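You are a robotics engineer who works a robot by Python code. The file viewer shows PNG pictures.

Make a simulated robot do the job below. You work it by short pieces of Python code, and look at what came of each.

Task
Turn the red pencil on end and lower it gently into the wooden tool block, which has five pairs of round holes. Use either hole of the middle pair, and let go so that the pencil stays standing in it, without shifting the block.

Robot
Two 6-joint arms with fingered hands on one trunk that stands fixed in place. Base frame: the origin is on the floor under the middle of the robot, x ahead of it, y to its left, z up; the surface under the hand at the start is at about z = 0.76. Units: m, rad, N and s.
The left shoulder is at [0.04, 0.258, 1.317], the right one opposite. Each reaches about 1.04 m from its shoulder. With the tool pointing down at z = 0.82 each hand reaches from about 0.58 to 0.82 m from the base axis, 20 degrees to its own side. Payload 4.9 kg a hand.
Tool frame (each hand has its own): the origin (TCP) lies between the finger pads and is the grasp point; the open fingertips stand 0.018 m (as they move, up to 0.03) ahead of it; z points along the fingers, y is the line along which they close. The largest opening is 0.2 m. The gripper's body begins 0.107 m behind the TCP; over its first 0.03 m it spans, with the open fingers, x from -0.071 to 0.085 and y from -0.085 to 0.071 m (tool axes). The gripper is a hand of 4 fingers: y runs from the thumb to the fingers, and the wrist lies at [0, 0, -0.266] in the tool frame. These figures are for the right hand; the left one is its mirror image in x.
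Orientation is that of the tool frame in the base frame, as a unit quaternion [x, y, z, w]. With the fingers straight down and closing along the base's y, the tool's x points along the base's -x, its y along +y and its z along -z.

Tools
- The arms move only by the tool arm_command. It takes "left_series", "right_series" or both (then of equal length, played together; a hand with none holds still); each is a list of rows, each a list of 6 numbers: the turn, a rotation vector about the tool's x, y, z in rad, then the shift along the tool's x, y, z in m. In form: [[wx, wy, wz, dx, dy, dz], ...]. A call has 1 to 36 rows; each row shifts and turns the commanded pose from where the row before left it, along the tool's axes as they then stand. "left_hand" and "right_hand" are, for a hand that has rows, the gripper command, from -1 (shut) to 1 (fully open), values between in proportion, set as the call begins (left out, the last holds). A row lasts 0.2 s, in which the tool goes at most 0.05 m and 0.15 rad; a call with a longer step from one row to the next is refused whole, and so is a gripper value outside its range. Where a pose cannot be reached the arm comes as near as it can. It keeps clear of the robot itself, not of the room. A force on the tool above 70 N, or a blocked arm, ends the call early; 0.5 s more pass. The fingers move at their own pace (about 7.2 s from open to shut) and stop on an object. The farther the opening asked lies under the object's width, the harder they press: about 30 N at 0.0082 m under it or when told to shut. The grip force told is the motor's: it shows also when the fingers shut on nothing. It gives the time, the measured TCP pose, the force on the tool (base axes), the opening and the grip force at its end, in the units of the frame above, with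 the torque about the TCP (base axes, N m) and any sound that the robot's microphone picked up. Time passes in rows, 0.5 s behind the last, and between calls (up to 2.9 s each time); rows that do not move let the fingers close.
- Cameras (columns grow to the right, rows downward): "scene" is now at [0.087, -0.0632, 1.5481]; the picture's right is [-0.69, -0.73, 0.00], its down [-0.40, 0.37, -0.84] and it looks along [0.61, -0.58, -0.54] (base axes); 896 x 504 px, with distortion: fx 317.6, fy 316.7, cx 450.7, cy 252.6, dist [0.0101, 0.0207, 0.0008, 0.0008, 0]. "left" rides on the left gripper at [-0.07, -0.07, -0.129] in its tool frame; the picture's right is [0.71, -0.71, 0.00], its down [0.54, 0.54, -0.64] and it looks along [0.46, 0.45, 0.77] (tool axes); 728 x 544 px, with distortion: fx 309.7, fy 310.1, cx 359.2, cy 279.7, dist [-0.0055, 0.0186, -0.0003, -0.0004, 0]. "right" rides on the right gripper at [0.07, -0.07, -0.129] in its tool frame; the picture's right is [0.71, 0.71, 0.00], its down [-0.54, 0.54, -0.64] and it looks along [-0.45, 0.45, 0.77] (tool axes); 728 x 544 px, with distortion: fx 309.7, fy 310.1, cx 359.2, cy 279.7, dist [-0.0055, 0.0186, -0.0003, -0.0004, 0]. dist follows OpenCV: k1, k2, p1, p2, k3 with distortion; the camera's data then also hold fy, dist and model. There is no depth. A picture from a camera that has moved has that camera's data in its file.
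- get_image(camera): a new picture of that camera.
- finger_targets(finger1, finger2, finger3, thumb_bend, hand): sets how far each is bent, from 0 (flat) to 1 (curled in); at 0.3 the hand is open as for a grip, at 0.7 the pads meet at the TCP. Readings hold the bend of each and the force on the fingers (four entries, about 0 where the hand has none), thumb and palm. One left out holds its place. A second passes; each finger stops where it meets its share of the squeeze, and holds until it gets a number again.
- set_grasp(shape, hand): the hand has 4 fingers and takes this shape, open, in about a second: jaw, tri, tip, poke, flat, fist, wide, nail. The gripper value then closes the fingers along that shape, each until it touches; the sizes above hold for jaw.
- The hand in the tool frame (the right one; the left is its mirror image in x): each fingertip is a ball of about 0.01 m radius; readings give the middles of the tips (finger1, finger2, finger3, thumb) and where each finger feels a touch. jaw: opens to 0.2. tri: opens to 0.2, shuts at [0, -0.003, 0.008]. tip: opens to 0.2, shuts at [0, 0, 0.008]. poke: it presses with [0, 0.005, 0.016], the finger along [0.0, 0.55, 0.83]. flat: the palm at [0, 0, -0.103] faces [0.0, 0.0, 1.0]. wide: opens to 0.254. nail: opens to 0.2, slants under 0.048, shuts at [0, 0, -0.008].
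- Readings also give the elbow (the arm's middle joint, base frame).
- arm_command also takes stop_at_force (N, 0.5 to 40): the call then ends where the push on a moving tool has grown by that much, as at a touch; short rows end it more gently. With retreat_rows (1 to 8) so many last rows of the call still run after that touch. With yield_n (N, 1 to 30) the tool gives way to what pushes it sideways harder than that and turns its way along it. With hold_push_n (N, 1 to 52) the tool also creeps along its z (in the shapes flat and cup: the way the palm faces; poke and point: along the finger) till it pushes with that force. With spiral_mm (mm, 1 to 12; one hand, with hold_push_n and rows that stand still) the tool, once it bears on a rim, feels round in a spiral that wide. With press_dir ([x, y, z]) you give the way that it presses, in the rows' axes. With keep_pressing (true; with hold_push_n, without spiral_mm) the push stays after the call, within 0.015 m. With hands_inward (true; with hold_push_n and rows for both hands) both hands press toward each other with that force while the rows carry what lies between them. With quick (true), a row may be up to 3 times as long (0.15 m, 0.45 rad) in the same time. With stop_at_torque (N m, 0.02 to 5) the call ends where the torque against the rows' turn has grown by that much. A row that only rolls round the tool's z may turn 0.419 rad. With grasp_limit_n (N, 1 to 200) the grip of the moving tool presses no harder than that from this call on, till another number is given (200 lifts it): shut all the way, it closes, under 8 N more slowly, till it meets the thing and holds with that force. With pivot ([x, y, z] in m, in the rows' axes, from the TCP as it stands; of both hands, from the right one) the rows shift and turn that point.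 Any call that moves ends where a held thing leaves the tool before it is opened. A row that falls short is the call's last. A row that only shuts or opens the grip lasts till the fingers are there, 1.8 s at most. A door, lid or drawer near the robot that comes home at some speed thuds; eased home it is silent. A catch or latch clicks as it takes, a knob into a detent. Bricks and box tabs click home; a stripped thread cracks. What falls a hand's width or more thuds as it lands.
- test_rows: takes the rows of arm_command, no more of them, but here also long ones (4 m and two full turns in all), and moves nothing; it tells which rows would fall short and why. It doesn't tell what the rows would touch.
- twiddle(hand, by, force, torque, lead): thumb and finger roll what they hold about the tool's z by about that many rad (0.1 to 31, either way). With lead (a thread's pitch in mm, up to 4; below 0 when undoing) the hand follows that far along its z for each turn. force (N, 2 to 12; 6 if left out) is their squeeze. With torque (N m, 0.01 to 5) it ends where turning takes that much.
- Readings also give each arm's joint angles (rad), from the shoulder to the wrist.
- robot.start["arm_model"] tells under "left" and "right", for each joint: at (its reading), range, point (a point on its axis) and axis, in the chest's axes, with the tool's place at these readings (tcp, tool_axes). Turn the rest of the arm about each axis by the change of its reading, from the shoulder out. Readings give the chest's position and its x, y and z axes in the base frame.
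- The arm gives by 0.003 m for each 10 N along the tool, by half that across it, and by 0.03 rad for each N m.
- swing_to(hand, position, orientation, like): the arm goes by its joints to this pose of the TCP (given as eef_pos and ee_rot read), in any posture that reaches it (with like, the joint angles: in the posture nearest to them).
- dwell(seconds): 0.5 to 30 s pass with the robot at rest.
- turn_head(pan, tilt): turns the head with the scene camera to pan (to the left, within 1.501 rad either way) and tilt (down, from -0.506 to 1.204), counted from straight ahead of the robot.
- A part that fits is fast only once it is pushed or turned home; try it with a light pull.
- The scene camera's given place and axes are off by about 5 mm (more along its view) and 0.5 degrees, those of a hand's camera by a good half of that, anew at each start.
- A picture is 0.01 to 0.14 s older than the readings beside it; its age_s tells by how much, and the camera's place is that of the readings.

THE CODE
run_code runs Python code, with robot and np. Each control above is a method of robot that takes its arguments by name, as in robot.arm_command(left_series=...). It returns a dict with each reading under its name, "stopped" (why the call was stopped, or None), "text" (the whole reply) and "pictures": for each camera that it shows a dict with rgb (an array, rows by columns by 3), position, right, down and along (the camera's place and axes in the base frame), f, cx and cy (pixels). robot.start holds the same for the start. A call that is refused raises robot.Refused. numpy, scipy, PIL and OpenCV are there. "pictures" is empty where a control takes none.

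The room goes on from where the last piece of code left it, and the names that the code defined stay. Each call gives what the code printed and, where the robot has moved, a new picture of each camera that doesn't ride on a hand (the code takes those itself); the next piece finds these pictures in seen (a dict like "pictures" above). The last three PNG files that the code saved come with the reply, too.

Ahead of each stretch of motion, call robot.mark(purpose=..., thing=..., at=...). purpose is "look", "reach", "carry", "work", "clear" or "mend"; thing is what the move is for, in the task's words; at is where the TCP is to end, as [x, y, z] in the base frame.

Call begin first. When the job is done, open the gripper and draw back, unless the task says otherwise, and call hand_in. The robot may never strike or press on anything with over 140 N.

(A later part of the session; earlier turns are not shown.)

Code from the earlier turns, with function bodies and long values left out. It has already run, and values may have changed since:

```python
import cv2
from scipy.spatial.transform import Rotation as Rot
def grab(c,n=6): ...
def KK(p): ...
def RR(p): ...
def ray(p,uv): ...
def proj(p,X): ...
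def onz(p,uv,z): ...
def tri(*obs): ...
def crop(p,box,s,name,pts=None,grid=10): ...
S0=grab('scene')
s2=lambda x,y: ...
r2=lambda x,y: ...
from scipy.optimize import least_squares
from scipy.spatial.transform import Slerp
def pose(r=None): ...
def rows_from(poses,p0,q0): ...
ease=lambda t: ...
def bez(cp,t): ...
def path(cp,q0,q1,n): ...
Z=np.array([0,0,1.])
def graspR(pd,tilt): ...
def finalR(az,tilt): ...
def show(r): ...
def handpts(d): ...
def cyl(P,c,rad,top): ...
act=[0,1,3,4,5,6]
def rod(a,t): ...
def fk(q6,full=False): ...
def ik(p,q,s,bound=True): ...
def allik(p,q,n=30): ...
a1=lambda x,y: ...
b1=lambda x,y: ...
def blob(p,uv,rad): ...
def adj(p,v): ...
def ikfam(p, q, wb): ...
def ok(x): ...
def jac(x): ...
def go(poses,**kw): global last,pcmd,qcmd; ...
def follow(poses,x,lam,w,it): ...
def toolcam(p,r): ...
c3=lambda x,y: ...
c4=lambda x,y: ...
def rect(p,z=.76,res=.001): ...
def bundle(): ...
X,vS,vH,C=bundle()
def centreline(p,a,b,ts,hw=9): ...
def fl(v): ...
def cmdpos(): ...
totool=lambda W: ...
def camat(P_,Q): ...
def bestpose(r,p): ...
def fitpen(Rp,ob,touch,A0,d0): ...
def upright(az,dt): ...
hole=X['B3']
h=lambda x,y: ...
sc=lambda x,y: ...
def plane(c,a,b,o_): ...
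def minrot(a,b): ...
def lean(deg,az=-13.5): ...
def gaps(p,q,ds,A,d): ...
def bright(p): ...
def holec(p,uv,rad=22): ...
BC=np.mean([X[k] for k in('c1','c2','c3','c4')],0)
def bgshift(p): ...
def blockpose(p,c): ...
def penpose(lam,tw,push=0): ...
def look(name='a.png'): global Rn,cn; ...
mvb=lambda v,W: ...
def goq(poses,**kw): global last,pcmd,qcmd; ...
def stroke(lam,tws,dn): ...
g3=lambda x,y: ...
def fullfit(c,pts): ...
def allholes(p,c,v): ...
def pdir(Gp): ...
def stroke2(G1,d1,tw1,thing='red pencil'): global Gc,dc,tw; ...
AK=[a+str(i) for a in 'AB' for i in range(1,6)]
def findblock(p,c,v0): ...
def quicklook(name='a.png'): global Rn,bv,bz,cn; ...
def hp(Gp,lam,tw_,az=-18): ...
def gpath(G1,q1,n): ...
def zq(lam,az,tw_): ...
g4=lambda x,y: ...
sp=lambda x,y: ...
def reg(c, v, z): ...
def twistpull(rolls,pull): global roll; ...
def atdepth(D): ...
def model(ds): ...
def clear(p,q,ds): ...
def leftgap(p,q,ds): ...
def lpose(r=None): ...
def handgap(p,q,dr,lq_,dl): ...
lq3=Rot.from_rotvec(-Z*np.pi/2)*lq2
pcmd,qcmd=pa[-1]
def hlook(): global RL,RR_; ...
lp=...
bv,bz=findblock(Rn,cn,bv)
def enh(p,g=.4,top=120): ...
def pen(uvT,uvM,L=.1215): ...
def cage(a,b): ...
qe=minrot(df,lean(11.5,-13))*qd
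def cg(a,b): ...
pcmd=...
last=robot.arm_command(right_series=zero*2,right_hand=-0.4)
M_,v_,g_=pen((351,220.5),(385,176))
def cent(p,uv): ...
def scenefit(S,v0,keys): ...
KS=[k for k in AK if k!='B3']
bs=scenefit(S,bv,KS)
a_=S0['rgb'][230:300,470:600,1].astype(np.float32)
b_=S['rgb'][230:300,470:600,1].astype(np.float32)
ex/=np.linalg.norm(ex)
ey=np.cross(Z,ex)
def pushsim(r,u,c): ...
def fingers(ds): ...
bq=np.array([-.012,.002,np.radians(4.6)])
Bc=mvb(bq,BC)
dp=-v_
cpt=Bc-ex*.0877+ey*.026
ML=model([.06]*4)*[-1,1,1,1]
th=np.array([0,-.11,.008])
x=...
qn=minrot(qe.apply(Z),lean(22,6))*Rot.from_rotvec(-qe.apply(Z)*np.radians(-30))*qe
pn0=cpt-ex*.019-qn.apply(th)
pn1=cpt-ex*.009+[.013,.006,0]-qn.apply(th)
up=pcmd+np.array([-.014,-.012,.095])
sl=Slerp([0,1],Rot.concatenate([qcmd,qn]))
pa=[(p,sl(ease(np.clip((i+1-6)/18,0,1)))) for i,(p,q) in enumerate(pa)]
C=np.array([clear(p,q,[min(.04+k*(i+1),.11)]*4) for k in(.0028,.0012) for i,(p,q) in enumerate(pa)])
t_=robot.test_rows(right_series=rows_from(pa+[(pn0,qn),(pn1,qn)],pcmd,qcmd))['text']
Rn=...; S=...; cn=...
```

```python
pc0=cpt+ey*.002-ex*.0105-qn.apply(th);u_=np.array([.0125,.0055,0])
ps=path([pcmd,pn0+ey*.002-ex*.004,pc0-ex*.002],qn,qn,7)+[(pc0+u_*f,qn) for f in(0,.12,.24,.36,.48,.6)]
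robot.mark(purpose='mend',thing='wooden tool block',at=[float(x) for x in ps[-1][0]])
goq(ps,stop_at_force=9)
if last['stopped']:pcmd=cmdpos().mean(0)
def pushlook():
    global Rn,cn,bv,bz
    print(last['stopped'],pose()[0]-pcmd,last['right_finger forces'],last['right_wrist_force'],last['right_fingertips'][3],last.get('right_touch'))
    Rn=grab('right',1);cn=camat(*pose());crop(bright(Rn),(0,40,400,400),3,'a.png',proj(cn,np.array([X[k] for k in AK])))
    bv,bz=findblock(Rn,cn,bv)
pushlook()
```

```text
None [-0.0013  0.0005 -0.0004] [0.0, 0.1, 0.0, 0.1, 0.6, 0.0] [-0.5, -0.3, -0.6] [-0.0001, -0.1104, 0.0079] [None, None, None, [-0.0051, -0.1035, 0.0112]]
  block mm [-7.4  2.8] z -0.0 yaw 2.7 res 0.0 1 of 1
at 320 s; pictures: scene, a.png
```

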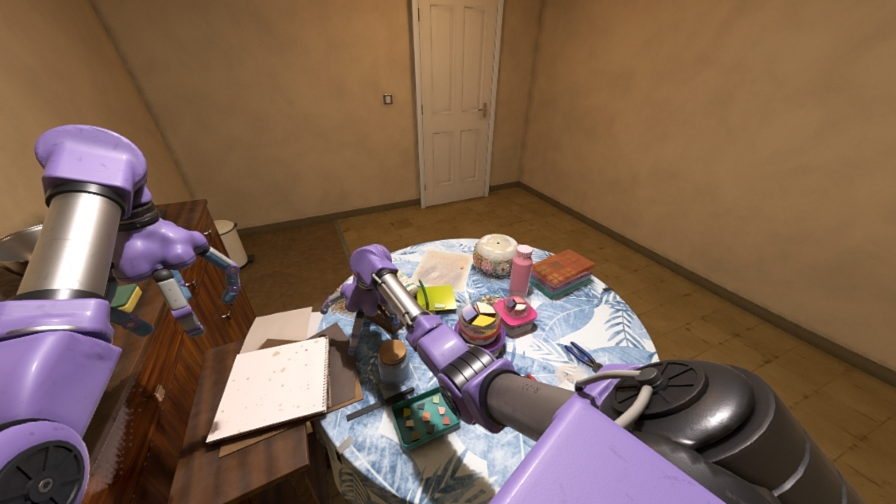

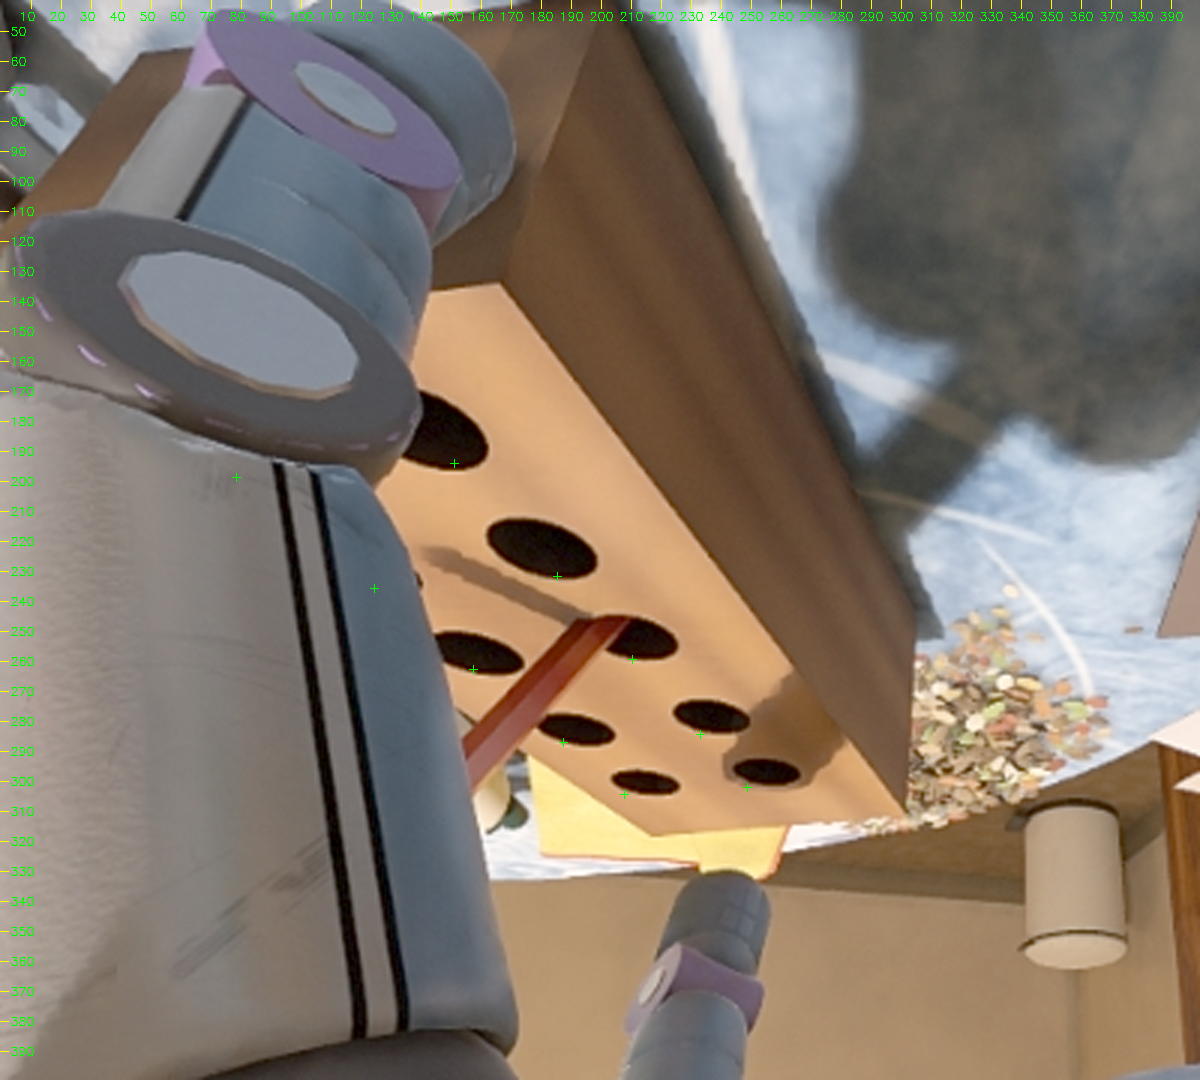

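```python
def fb2(p,c,v0,fixz=.0003):
    g=cv2.resize(p['rgb'][...,0],None,fx=3,fy=3,interpolation=cv2.INTER_LINEAR);m=cv2.morphologyEx((g<45).astype(np.uint8),cv2.MORPH_OPEN,np.ones((3,3),np.uint8));pr=[]
    U={k:proj(c,mvb(v0,X[k]))[0] for k in AK if k!='B3'}
    for ct in cv2.findContours(m,cv2.RETR_EXTERNAL,cv2.CHAIN_APPROX_NONE)[0]:
        a=cv2.contourArea(ct)
        if 400<a<20000:
            (x,y),(w,h_),_=cv2.fitEllipse(ct);u=np.array([(x+.5)/3-.5,(y+.5)/3-.5]);k=min(U,key=lambda k:np.linalg.norm(U[k]-u))
            if abs(a/(np.pi*w*h_/4)-1)<.02 and np.linalg.norm(U[k]-u)<11:pr.append((k,u))
    o=least_squares(lambda v:np.concatenate([proj(c,mvb(v,X[k])+Z*v[3])[0]-u for k,u in pr]+[[(v[3]-fixz)*500]]),np.r_[v0,0],x_scale=.001,loss='soft_l1',f_scale=.4)
    print('  block mm',np.round(o.x[:2]*1000,1),'z',round(o.x[3]*1000,1),'yaw',round(np.degrees(o.x[2]),2),'res',round(np.abs(o.fun).max(),2),[k for k,u in pr]);return o.x[:3],o.x[3]
fb2(Rn,cn,bv);Rn=grab('right',2);bv,bz=fb2(Rn,cn,bv)
r_=pose()[0]+pose()[1].apply(last['right_touch'][3])-mvb(bv,BC);print(r_@ex,r_@ey)
for c in(.052,.07,.09):
    o=least_squares(lambda u:(bv+pushsim(r_,u,c))*[1,1,.06],[.01,0]);print(c,o.x,np.round((bv+pushsim(r_,o.x,c))*[1000,1000,57.3],1))
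```

```text
block mm [-6.8  3.6] z -0.4 yaw 4.11 res 0.35 ['A5', 'B5', 'A4', 'B4', 'A3', 'B2']
  block mm [-6.9  3.6] z -0.4 yaw 4.07 res 0.37 ['A5', 'B5', 'A4', 'B4', 'A3', 'B2']
-0.08788282832972108 0.029931793890290985
0.052 [0.0081 0.0038] [0.6 3.6 1.7]
0.07 [0.0077 0.0017] [0.5 3.5 3. ]
0.09 [ 0.0074 -0.0005] [0.4 2.8 3.9]
at 324 s; pictures: none, as the robot has not moved
```

```python
u_=np.array([.0078,.0017,0]);P4=pcmd.copy()
ps=path([P4,P4+u_],qn,qn,6)
robot.mark(purpose='mend',thing='wooden tool block',at=[float(x) for x in ps[-1][0]])
goq(ps,stop_at_force=6)
if last['stopped']:pcmd=cmdpos().mean(0)
def pushlook(v0):
    global Rn,cn,bv,bz
    print(last['stopped'],pose()[0]-pcmd,last['right_finger forces'],last['right_wrist_force'],last['right_fingertips'][3],last.get('right_touch'))
    Rn=grab('right',2);cn=camat(*pose());crop(bright(Rn),(0,40,400,400),3,'a.png',proj(cn,np.array([X[k] for k in AK])))
    bv,bz=fb2(Rn,cn,v0)
pushlook(np.array([0,.0035,.055]))
S=grab('scene',4);crop(bright(S),(330,260,450,350),8,'c.png')
```

```text
None [ 0.0003  0.0002 -0.0014] [0.0, 0.0, 0.0, 0.0, 0.4, 0.0] [-0.3, 0.1, 0.0] [-0.0004, -0.1088, 0.0079] [None, None, None, [-0.0051, -0.1031, 0.0119]]
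  block mm [2.4 3.6] z -0.7 yaw 3.29 res 0.49 ['A5', 'B5', 'A4', 'B4', 'B2']
at 327 s; pictures: scene, a.png, c.png
```

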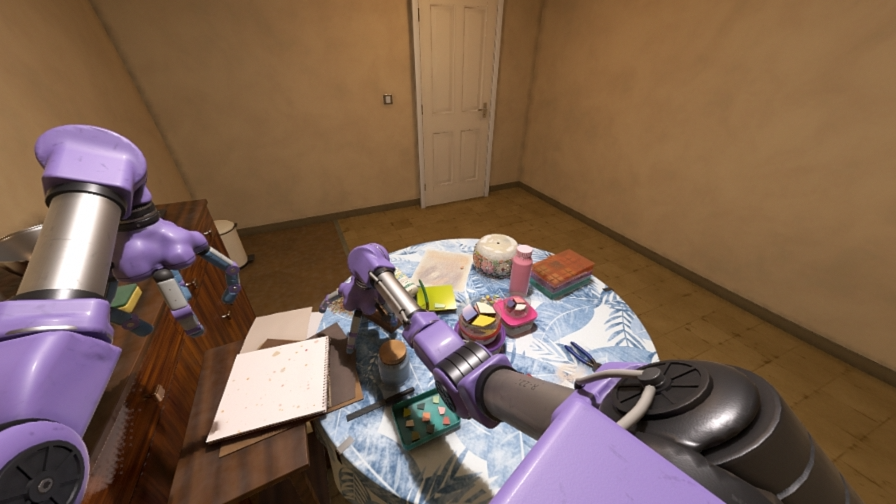

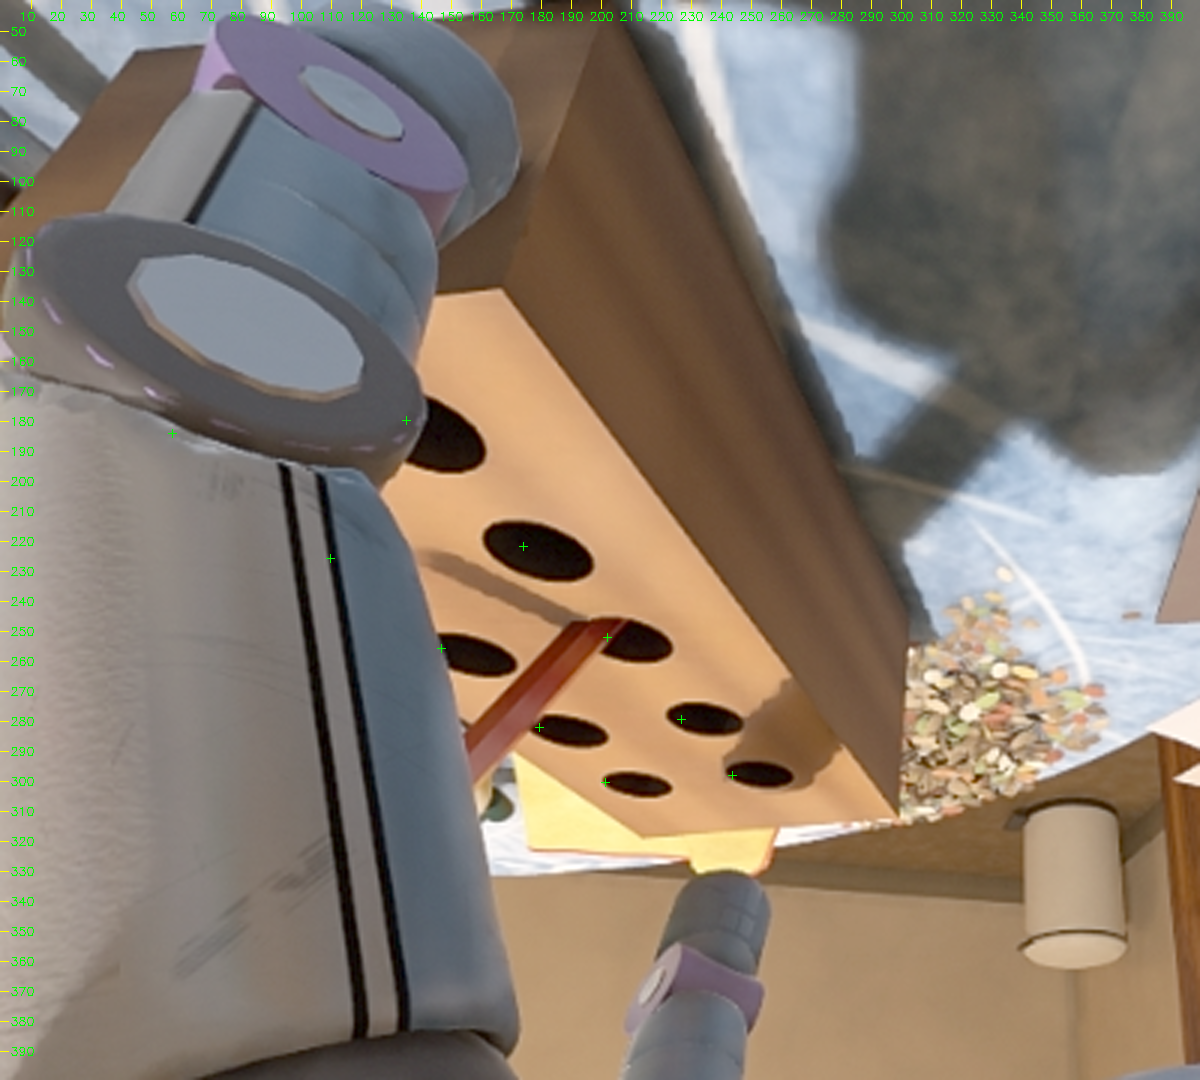

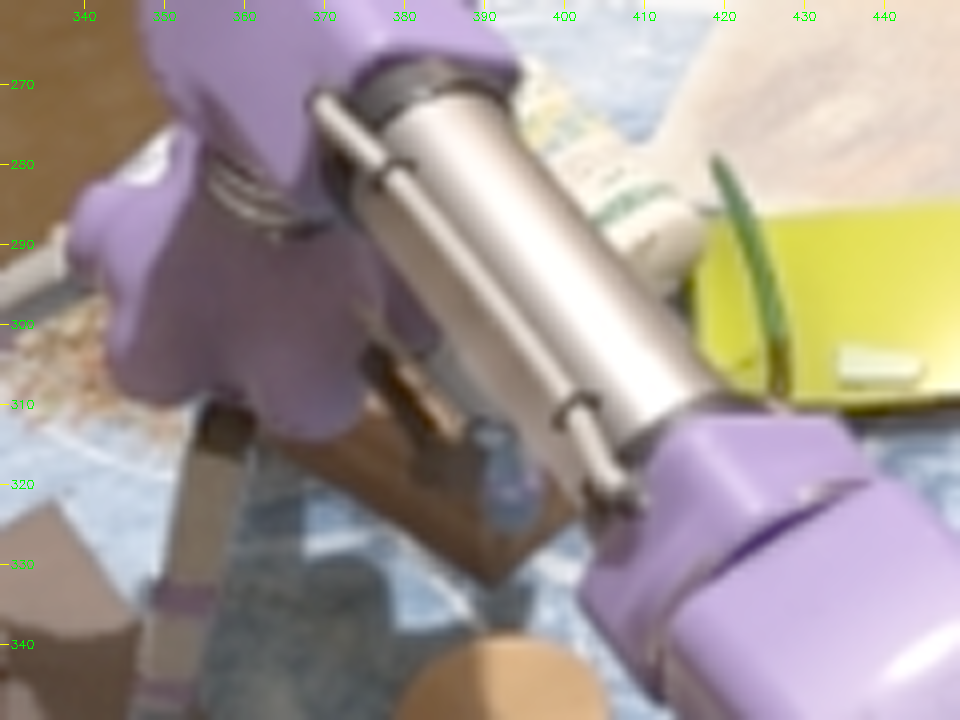

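```python
Rn=grab('right',2);bv,bz=fb2(Rn,cn,bv)
bq=np.array([bv[0]-.001,bv[1]-.0006,bv[2]]);Bc=mvb(bq,BC)
ex=mvb(bq,X['B5'])-mvb(bq,X['B1']);ex[2]=0;ex/=np.linalg.norm(ex);ey=np.cross(Z,ex)
E=mvb(bq,X['B3'])+[-.0033,-.0048,0]-dp*.1215
cp2=Bc+ex*.074+ey*.0383;cp2[2]=.811
o=least_squares(lambda u:np.r_[(bq+pushsim(cp2-Bc,u,.078))*[1,1,.06],u@ex[:2]*.7],[0,-.005]);u2=np.r_[o.x,0];print(u2,np.round((bq+pushsim(cp2-Bc,o.x,.078))*[1000,1000,57.3],1))
x0=np.array(last['right_joint angles'])[act]
for L_,az in((34,6),(38,6),(38,18),(42,18)):
    q_n=minrot(qn.apply(Z),lean(L_,az))*qn;p=cp2+ey*.018-q_n.apply(th);x,e=ik(p,q_n,x0);print(L_,az,p,clear(p,q_n,[.11]*4),leftgap(p,q_n,[.11]*4),np.round(x,2),round(e,4),np.round(q_n.apply(fingers([.11]*4)[:,-1])+p,3).tolist())
```

```text
block mm [2.6 3.4] z -0.9 yaw 3.41 res 0.6 ['A5', 'B5', 'A4', 'B4', 'B2']
[ 0.0009 -0.0061  0.    ] [ 0.7 -1.   1.4]
34 6 [ 0.9585 -0.3089  0.8641] [0.07  0.005 0.12  0.798] 0.183 [ 1.18  0.08  0.17  0.4  -0.84 -0.75] 0.0302 [[0.895, -0.232, 0.817], [1.024, -0.23, 0.904], [1.031, -0.385, 0.898], [0.902, -0.387, 0.811]]
38 6 [ 0.9547 -0.3093  0.8685] [0.068 0.005 0.11  0.798] 0.182 [ 1.17  0.09  0.17  0.42 -0.78 -0.8 ] 0.0167 [[0.894, -0.232, 0.818], [1.017, -0.23, 0.913], [1.025, -0.386, 0.907], [0.902, -0.387, 0.811]]
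38 18 [ 0.9512 -0.3128  0.8757] [0.063 0.003 0.111 0.798] 0.215 [ 1.18  0.13  0.17  0.66 -0.86 -0.95] 0.0209 [[0.885, -0.235, 0.835], [1.01, -0.235, 0.928], [1.027, -0.388, 0.904], [0.902, -0.387, 0.811]]
42 18 [ 0.9465 -0.314   0.8803] [0.059 0.003 0.101 0.798] 0.219 [ 1.17  0.14  0.17  0.73 -0.82 -1.03] 0.0087 [[0.883, -0.235, 0.837], [1.001, -0.237, 0.938], [1.02, -0.39, 0.912], [0.902, -0.387, 0.811]]
at 330 s; pictures: none, as the robot has not moved
```

```python
qs=minrot(qn.apply(Z),lean(50,6))*qn
t0=pcmd+qn.apply(th);t1=cp2+ey*.017
def tp(a,b,z):
    g=Bc+ex*a+ey*b;g[2]=z;return g
pt=path([t0,tp(-.135,.05,.82),tp(-.12,.10,.835),tp(.07,.08,.83),t1],qn,qs,18)
pa=[(p-q.apply(th),q) for p,q in pt]
x=x0
for i,(p,q) in enumerate(pa):
    x,e=ik(p,q,x);print(i,p,clear(p,q,[.11]*4),leftgap(p,q,[.11]*4),np.round(x,2),round(e,4),np.round(q.apply([.11,0,.008])+p,3),np.round(fk(x,True)[2][2],2))
pend=cp2+ey*.0105+u2-qs.apply(th)
print(robot.test_rows(right_series=rows_from(pa+[(pend,qs)],pcmd,qcmd))['text'],clear(pend,qs,[.11,.11,.11,.011]))
```

```text
0 [ 0.8024 -0.3601  0.8493] [ 0.035 -0.003  0.046  0.797] 0.214 [ 0.72  0.18  1.    0.7  -1.61 -0.44] 0.0 [ 0.73  -0.284  0.815] [ 0.31 -0.33  1.06]
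1 [ 0.798  -0.3585  0.8512] [0.038 0.    0.046 0.798] 0.213 [ 0.7   0.19  1.05  0.71 -1.62 -0.43] 0.0 [ 0.727 -0.282  0.816] [ 0.3  -0.33  1.06]
2 [ 0.7921 -0.3555  0.8543] [0.045 0.005 0.046 0.8  ] 0.213 [ 0.66  0.19  1.11  0.72 -1.63 -0.42] 0.0 [ 0.721 -0.279  0.818] [ 0.29 -0.33  1.05]
3 [ 0.7862 -0.3509  0.8584] [0.047 0.009 0.046 0.802] 0.211 [ 0.62  0.19  1.18  0.73 -1.63 -0.4 ] 0.0 [ 0.716 -0.275  0.82 ] [ 0.28 -0.33  1.04]
4 [ 0.7823 -0.3446  0.8632] [0.05  0.013 0.047 0.805] 0.205 [ 0.58  0.19  1.24  0.72 -1.62 -0.39] 0.0 [ 0.714 -0.268  0.823] [ 0.27 -0.33  1.03]
5 [ 0.7824 -0.3368  0.8684] [0.057 0.014 0.047 0.808] 0.197 [ 0.56  0.18  1.28  0.71 -1.6  -0.39] 0.0 [ 0.715 -0.26   0.826] [ 0.26 -0.32  1.02]
6 [ 0.7881 -0.3282  0.8736] [0.068 0.015 0.046 0.81 ] 0.189 [ 0.55  0.17  1.3   0.69 -1.56 -0.4 ] 0.0 [ 0.722 -0.251  0.829] [ 0.26 -0.32  1.02]
7 [ 0.8003 -0.3195  0.8784] [0.075 0.019 0.045 0.813] 0.181 [ 0.56  0.15  1.29  0.66 -1.51 -0.42] 0.0 [ 0.736 -0.243  0.832] [ 0.26 -0.31  1.02]
8 [ 0.8187 -0.3118  0.8823] [0.065 0.024 0.045 0.814] 0.174 [ 0.58  0.13  1.24  0.62 -1.43 -0.46] 0.0 [ 0.757 -0.235  0.834] [ 0.27 -0.31  1.03]
9 [ 0.8418 -0.3056  0.8851] [0.056 0.026 0.046 0.814] 0.17 [ 0.63  0.12  1.17  0.58 -1.34 -0.5 ] 0.0 [ 0.782 -0.228  0.834] [ 0.28 -0.3   1.04]
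10 [ 0.867  -0.3016  0.8867] [0.053 0.026 0.05  0.814] 0.169 [ 0.68  0.1   1.07  0.54 -1.24 -0.55] 0.0 [ 0.809 -0.224  0.834] [ 0.3  -0.3   1.05]
11 [ 0.8913 -0.3     0.8871] [0.055 0.024 0.06  0.812] 0.168 [ 0.74  0.1   0.96  0.51 -1.13 -0.6 ] 0.0 [ 0.835 -0.222  0.832] [ 0.31 -0.29  1.06]
12 [ 0.912  -0.3005  0.8864] [0.059 0.02  0.07  0.809] 0.171 [ 0.79  0.09  0.84  0.49 -1.02 -0.66] 0.0 [ 0.858 -0.222  0.83 ] [ 0.33 -0.29  1.08]
13 [ 0.9271 -0.3025  0.885 ] [0.062 0.015 0.079 0.806] 0.175 [ 0.84  0.09  0.74  0.48 -0.92 -0.71] 0.0 [ 0.875 -0.224  0.827] [ 0.34 -0.29  1.09]
14 [ 0.9363 -0.3055  0.8833] [0.063 0.011 0.084 0.803] 0.181 [ 0.87  0.1   0.68  0.49 -0.85 -0.76] 0.0 [ 0.886 -0.227  0.824] [ 0.34 -0.29  1.1 ]
15 [ 0.9405 -0.3086  0.8816] [0.061 0.007 0.085 0.801] 0.186 [ 0.88  0.1   0.65  0.49 -0.81 -0.8 ] 0.0 [ 0.891 -0.23   0.822] [ 0.35 -0.3   1.11]
16 [ 0.9416 -0.3108  0.8803] [0.059 0.005 0.085 0.799] 0.19 [ 0.88  0.1   0.64  0.5  -0.78 -0.81] 0.0 [ 0.893 -0.232  0.82 ] [ 0.35 -0.3   1.11]
17 [ 0.9416 -0.3117  0.8799] [0.058 0.004 0.084 0.798] 0.191 [ 0.87  0.11  0.64  0.5  -0.78 -0.82] 0.0 [ 0.893 -0.233  0.82 ] [ 0.35 -0.3   1.1 ]
every row is in reach
right fingertips at the last pose, as now bent (base frame): [[0.895, -0.245, 0.82], [0.995, -0.246, 0.939], [1.005, -0.401, 0.929], [0.904, -0.4, 0.811]] [0.061 0.051 0.084 0.807]
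at 333 s; pictures: scene
```

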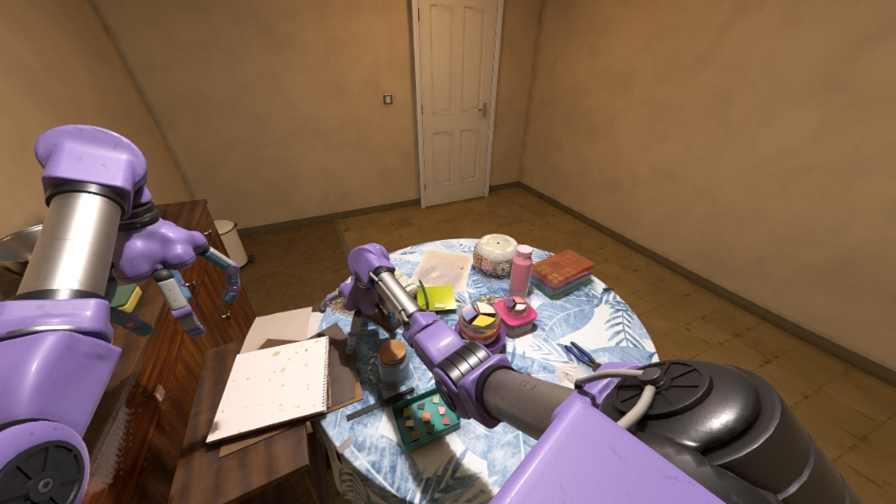

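```python
robot.mark(purpose='mend',thing='wooden tool block',at=[float(x) for x in pend])
goq(pa);pushlook(bv)
if not last['stopped'] and max(last['right_finger forces'])<.3:
    goq(path([pcmd,pend],qs,qs,7),stop_at_force=6)
    if last['stopped']:pcmd=cmdpos().mean(0)
    pushlook(np.array([.001,0,.025]))
```

```text
None [-0.0017 -0.0005  0.0008] [0.0, 0.0, 0.0, 0.0, 0.0, 0.0] [-0.3, -0.4, 0.1] [-0.0004, -0.1096, 0.0082] None
  block mm [2.6 3.4] z 0.3 yaw 3.41 res 0.0 []
None [-0.0009 -0.0008 -0.0002] [0.1, 0.0, 0.1, 0.0, 0.3, 0.1] [-0.3, -0.1, 0.2] [-0.0008, -0.1093, 0.0083] None
  block mm [1. 0.] z 0.3 yaw 1.43 res 0.0 []
at 340 s; pictures: scene, a.png
```

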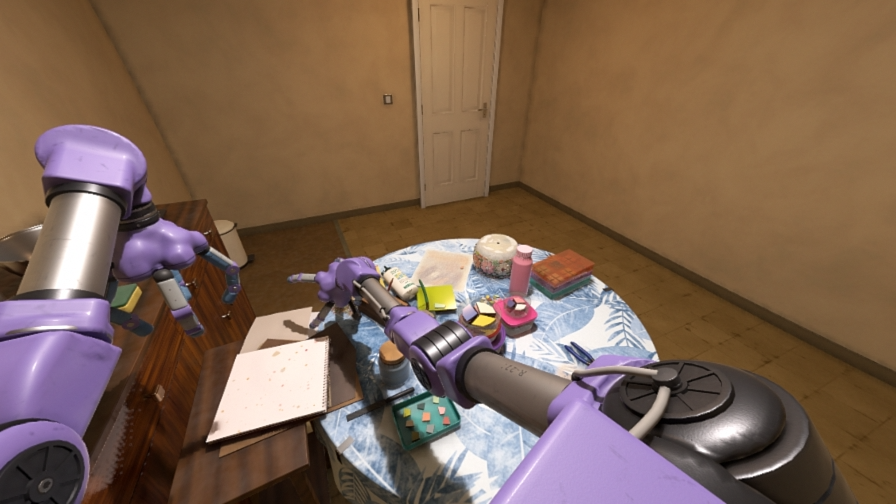

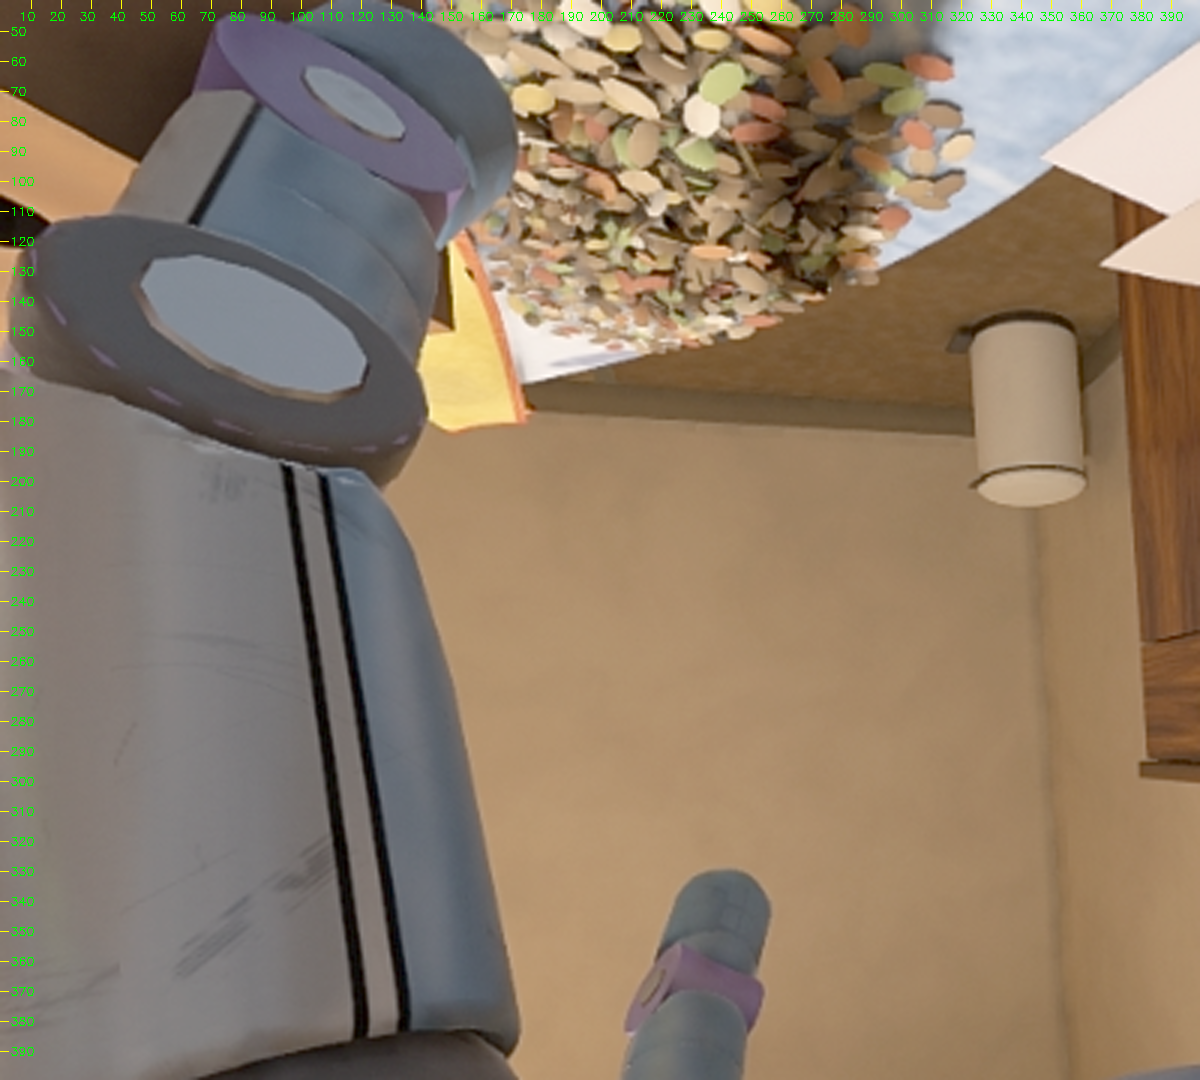

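```python
pf=np.array([.73,-.32,1.02])
pa=path([pcmd,pcmd+[-.01,.06,.03],pf+[.08,.02,0],pf],qs,qn,16)
C=np.array([np.r_[clear(p,q,[.11]*4),leftgap(p,q,[.11]*4)] for p,q in pa]);print(C[:4],C[3:].min(0))
t_=robot.test_rows(right_series=rows_from(pa,pcmd,qcmd))['text'];print(t_)
if t_.startswith('every row') and C[:,0].min()>.03 and C[:,4].min()>.05:
    robot.mark(purpose='clear',thing='red pencil',at=pf.tolist())
    goq(pa)
    Rn=grab('right',3);cn=camat(*pose());crop(bright(Rn),(60,10,400,260),3.5,'a.png',proj(cn,np.array([X[k] for k in AK])))
    S=grab('scene',4);crop(bright(S),(330,260,450,350),8,'c.png')
    bv,bz=fb2(Rn,cn,np.array([.001,0,.025]));print(last['stopped'],[ (k,last[k]) for k in last if 'sound' in k])
```

```text
[[ 0.051 -0.007  0.085  0.799  0.2  ]
 [ 0.056 -0.001  0.086  0.803  0.193]
 [ 0.063  0.006  0.088  0.81   0.182]
 [ 0.069  0.015  0.09   0.821  0.17 ]] [0.069 0.015 0.09  0.821 0.116]
every row is in reach
right fingertips at the last pose, as now bent (base frame): [[0.658, -0.244, 0.987], [0.802, -0.24, 1.044], [0.808, -0.396, 1.039], [0.665, -0.399, 0.982]]
  block mm [ 4.6 -2.3] z 0.3 yaw 4.35 res 0.1 ['A5', 'B5', 'A4', 'B4', 'A2', 'B2', 'B1']
None []
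at 348 s; pictures: scene, a.png, c.png
```

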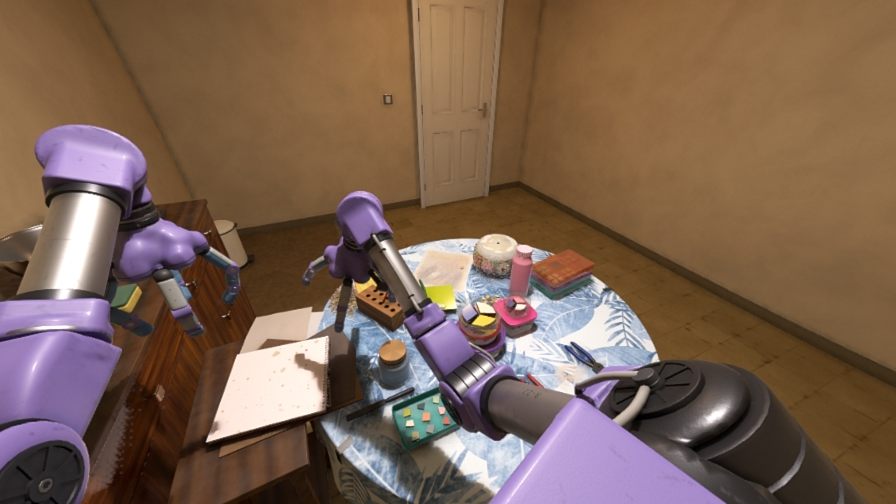

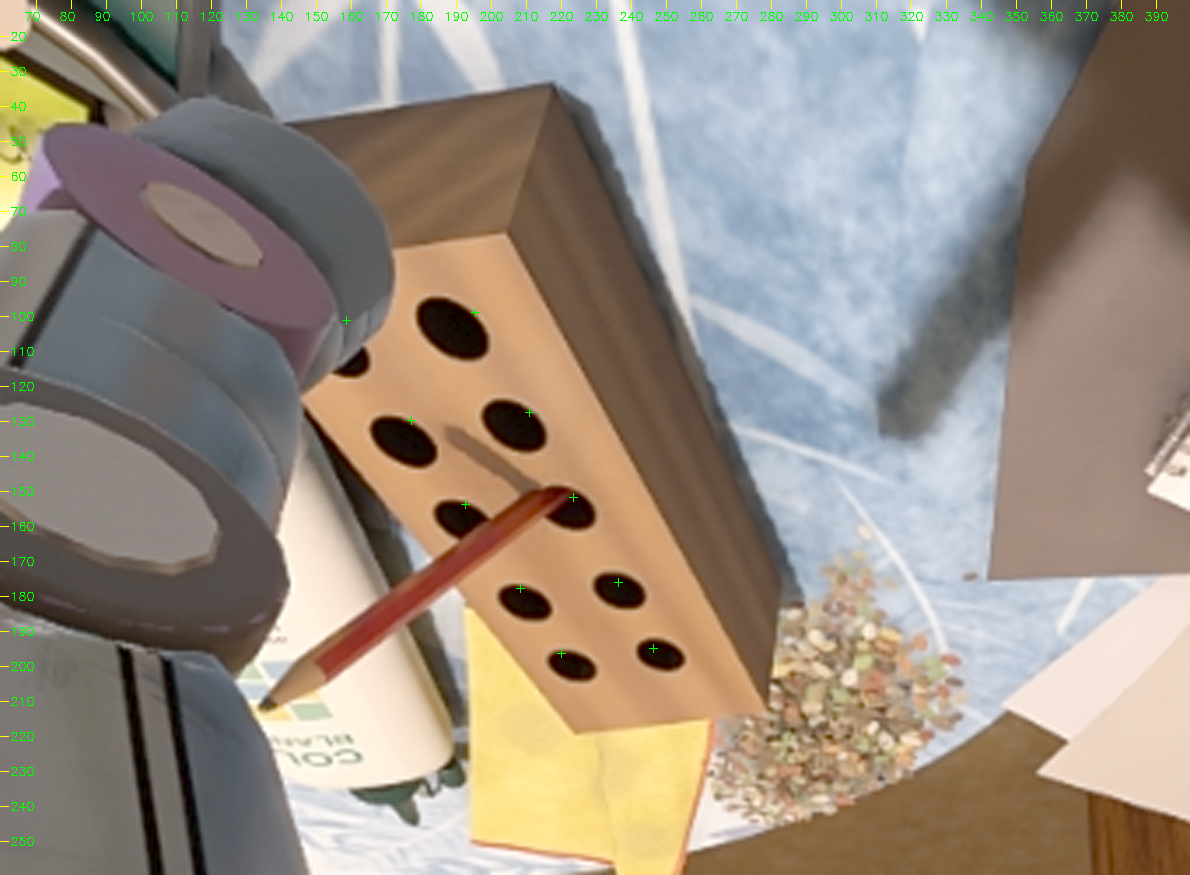

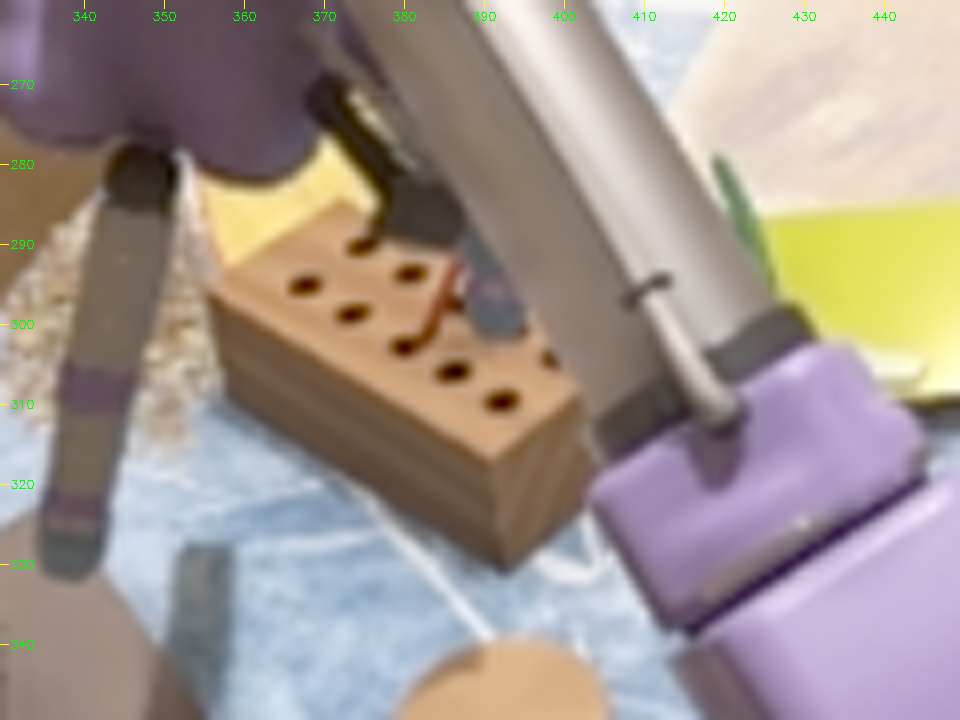

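```python
R_a=Rn;Rn=grab('right',4);bv,bz=fb2(Rn,cn,bv)
S=grab('scene',10);bs=scenefit(S,bv,['B1','B2','B4','B5','A4'])
M_,v_,g_=pen((133.5,212.5),(217,152))
a_=S0['rgb'][225:262,465:540,1].astype(np.float32);b_=S['rgb'][225:262,465:540,1].astype(np.float32)
print(cv2.findTransformECC(a_,b_,np.eye(2,3,dtype=np.float32),cv2.MOTION_TRANSLATION)[1])
crop(bright(Rn),(60,10,400,260),3.5,'a.png',proj(cn,np.array([X[k] for k in AK])))
crop(S0,(200,220,680,500),2.8,'b.png');crop(S,(200,220,680,500),2.8,'c.png')
print(qs.apply([.07,-.07,-.129])+pend, qs.apply([0,-.06,-.115])+pend)
```

```text
block mm [ 4.5 -2.4] z 0.3 yaw 4.33 res 0.13 ['A5', 'B5', 'A4', 'B4', 'A2', 'B2', 'B1']
scene: block mm [ 3.1 -4.4] yaw 4.09 res 0.31 5
mouth [-0.0032 -0.0033  0.    ] dir [-0.3002 -0.248   0.9211] lean 22.9 at tips (tool) [-0.1473 -0.1133  0.0086]
[[ 1.      0.     -2.3447]
 [ 0.      1.     -6.8082]]
[ 0.7814 -0.3341  0.8871] [ 0.8311 -0.3756  0.919 ]
at 352 s; pictures: a.png, b.png, c.png
```

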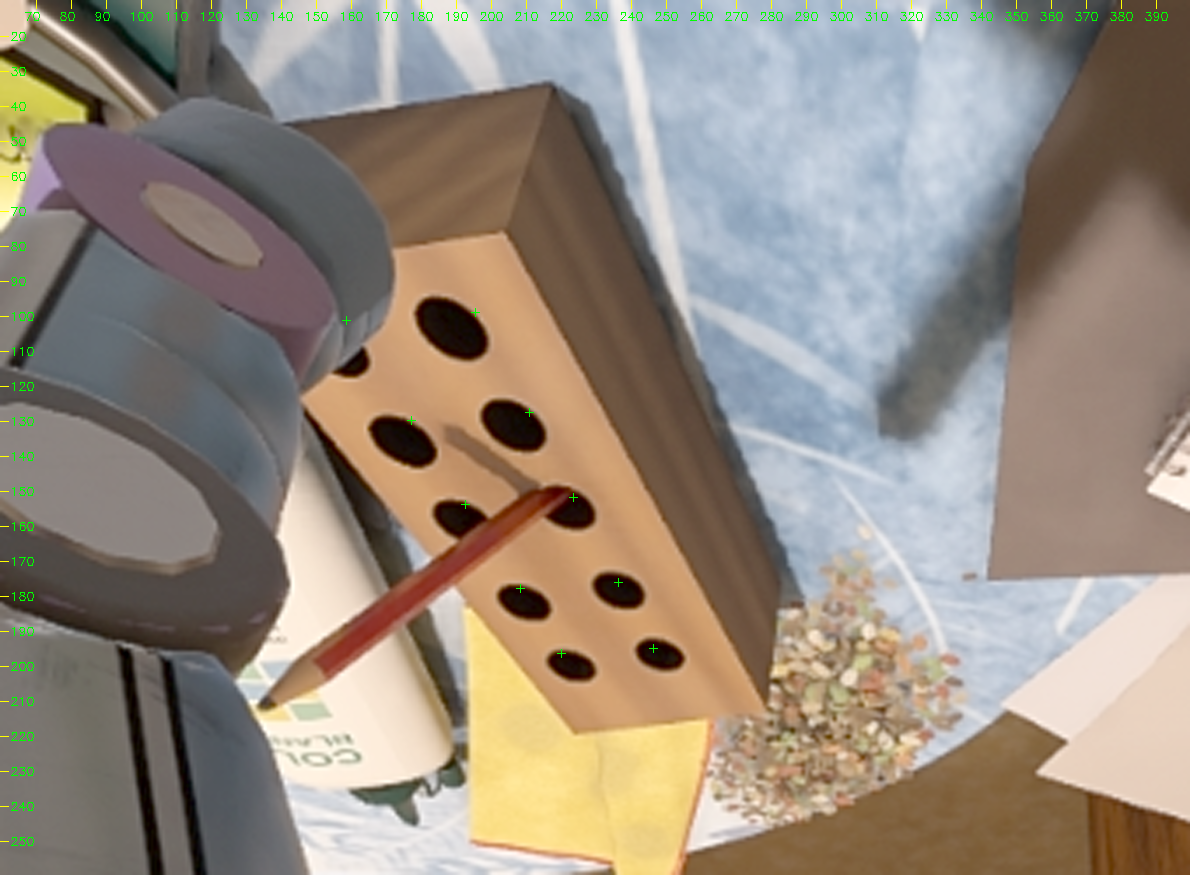

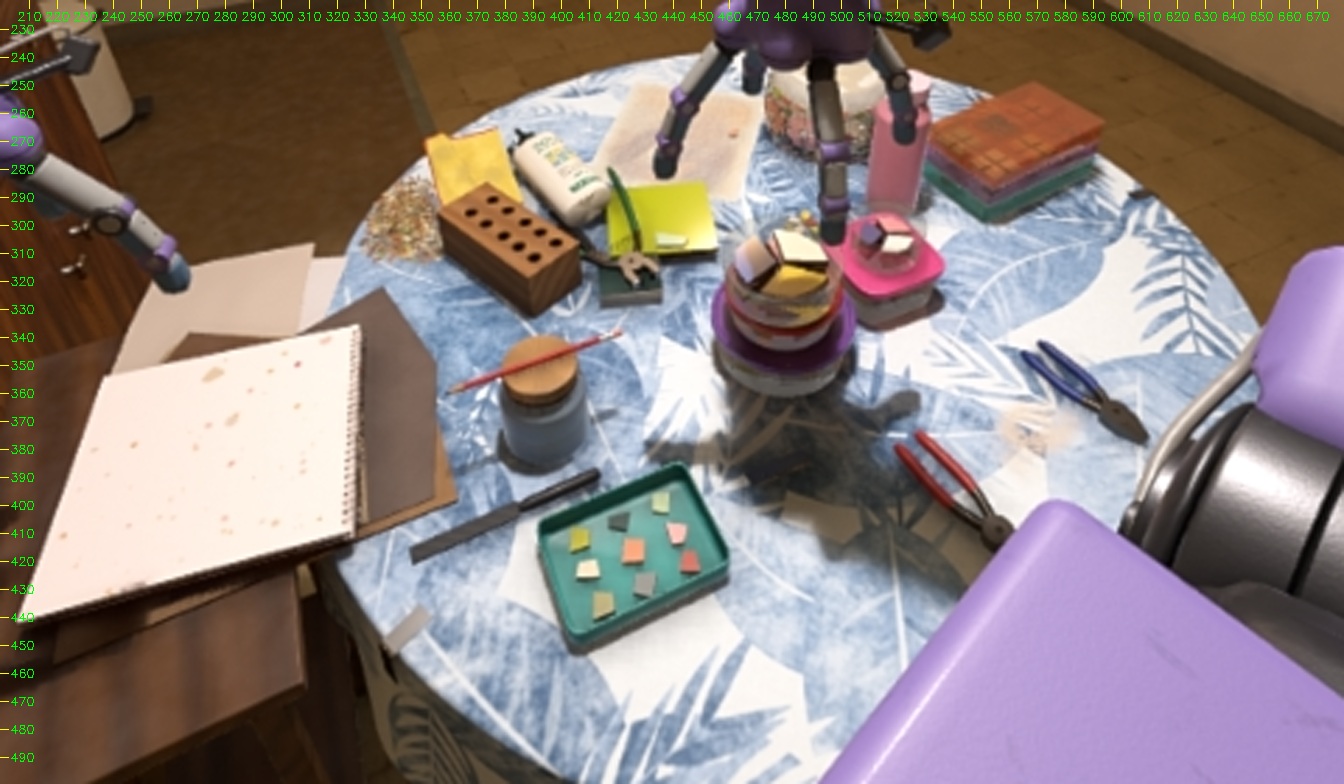

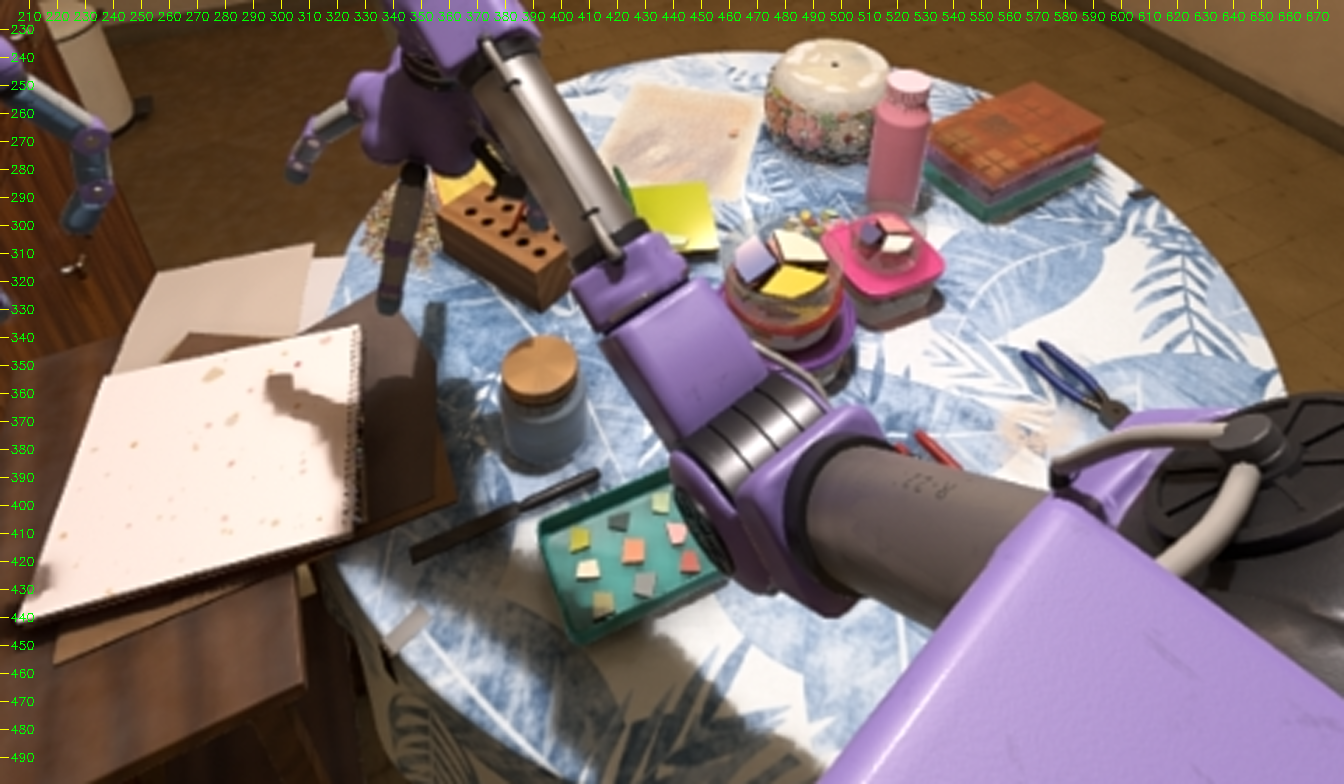

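```python
Bc=mvb(bv,BC);ex=mvb(bv,X['B5'])-mvb(bv,X['B1']);ex[2]=0;ex/=np.linalg.norm(ex);ey=np.cross(Z,ex);dp=-v_;E=M_+v_*.1215
h1=mvb(bv,X['B1']);h1[2]=hole[2];ph=h1+Z*.016-qn.apply(th)
pa=path([pcmd,ph+[-.02,.04,.07],ph+Z*.03,ph],qn,qn,13)
C=np.array([np.r_[clear(p,q,[.11]*4),leftgap(p,q,[.11]*4)] for p,q in pa+[(ph-Z*.01,qn)]]);print(C[-6:])
t_=robot.test_rows(right_series=rows_from(pa+[(ph-Z*.01,qn)],pcmd,qcmd))['text'];print(t_)
if t_.startswith('every row') and C[:,0].min()>.015:
    robot.mark(purpose='mend',thing='wooden tool block',at=[float(x) for x in ph])
    goq(pa);pushlook(bv)
    print('thumb rel B1',pose()[0]+pose()[1].apply(th)-mvb(bv,X['B1'])-Z*bz)
```

```text
[[ 0.026  0.025  0.1    0.854  0.214]
 [ 0.025  0.016  0.098  0.844  0.218]
 [ 0.026  0.009  0.096  0.837  0.221]
 [ 0.027  0.005  0.092  0.833  0.222]
 [ 0.027  0.003  0.091  0.831  0.222]
 [ 0.029 -0.007  0.082  0.821  0.224]]
every row is in reach
right fingertips at the last pose, as now bent (base frame): [[0.766, -0.303, 0.839], [0.91, -0.299, 0.897], [0.916, -0.454, 0.892], [0.773, -0.457, 0.834]]
None [0.0026 0.0007 0.0014] [0.0, 0.1, 0.0, 0.1, 0.0, 0.0] [0.3, -0.2, 0.6] [-0.0008, -0.1093, 0.0083] None
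  block mm [ 5.3 -3.2] z 1.0 yaw 4.34 res 0.36 ['A5', 'B5', 'A4', 'B4', 'B2']
thumb rel B1 [0.0017 0.0016 0.0163]
at 359 s; pictures: scene, a.png
```

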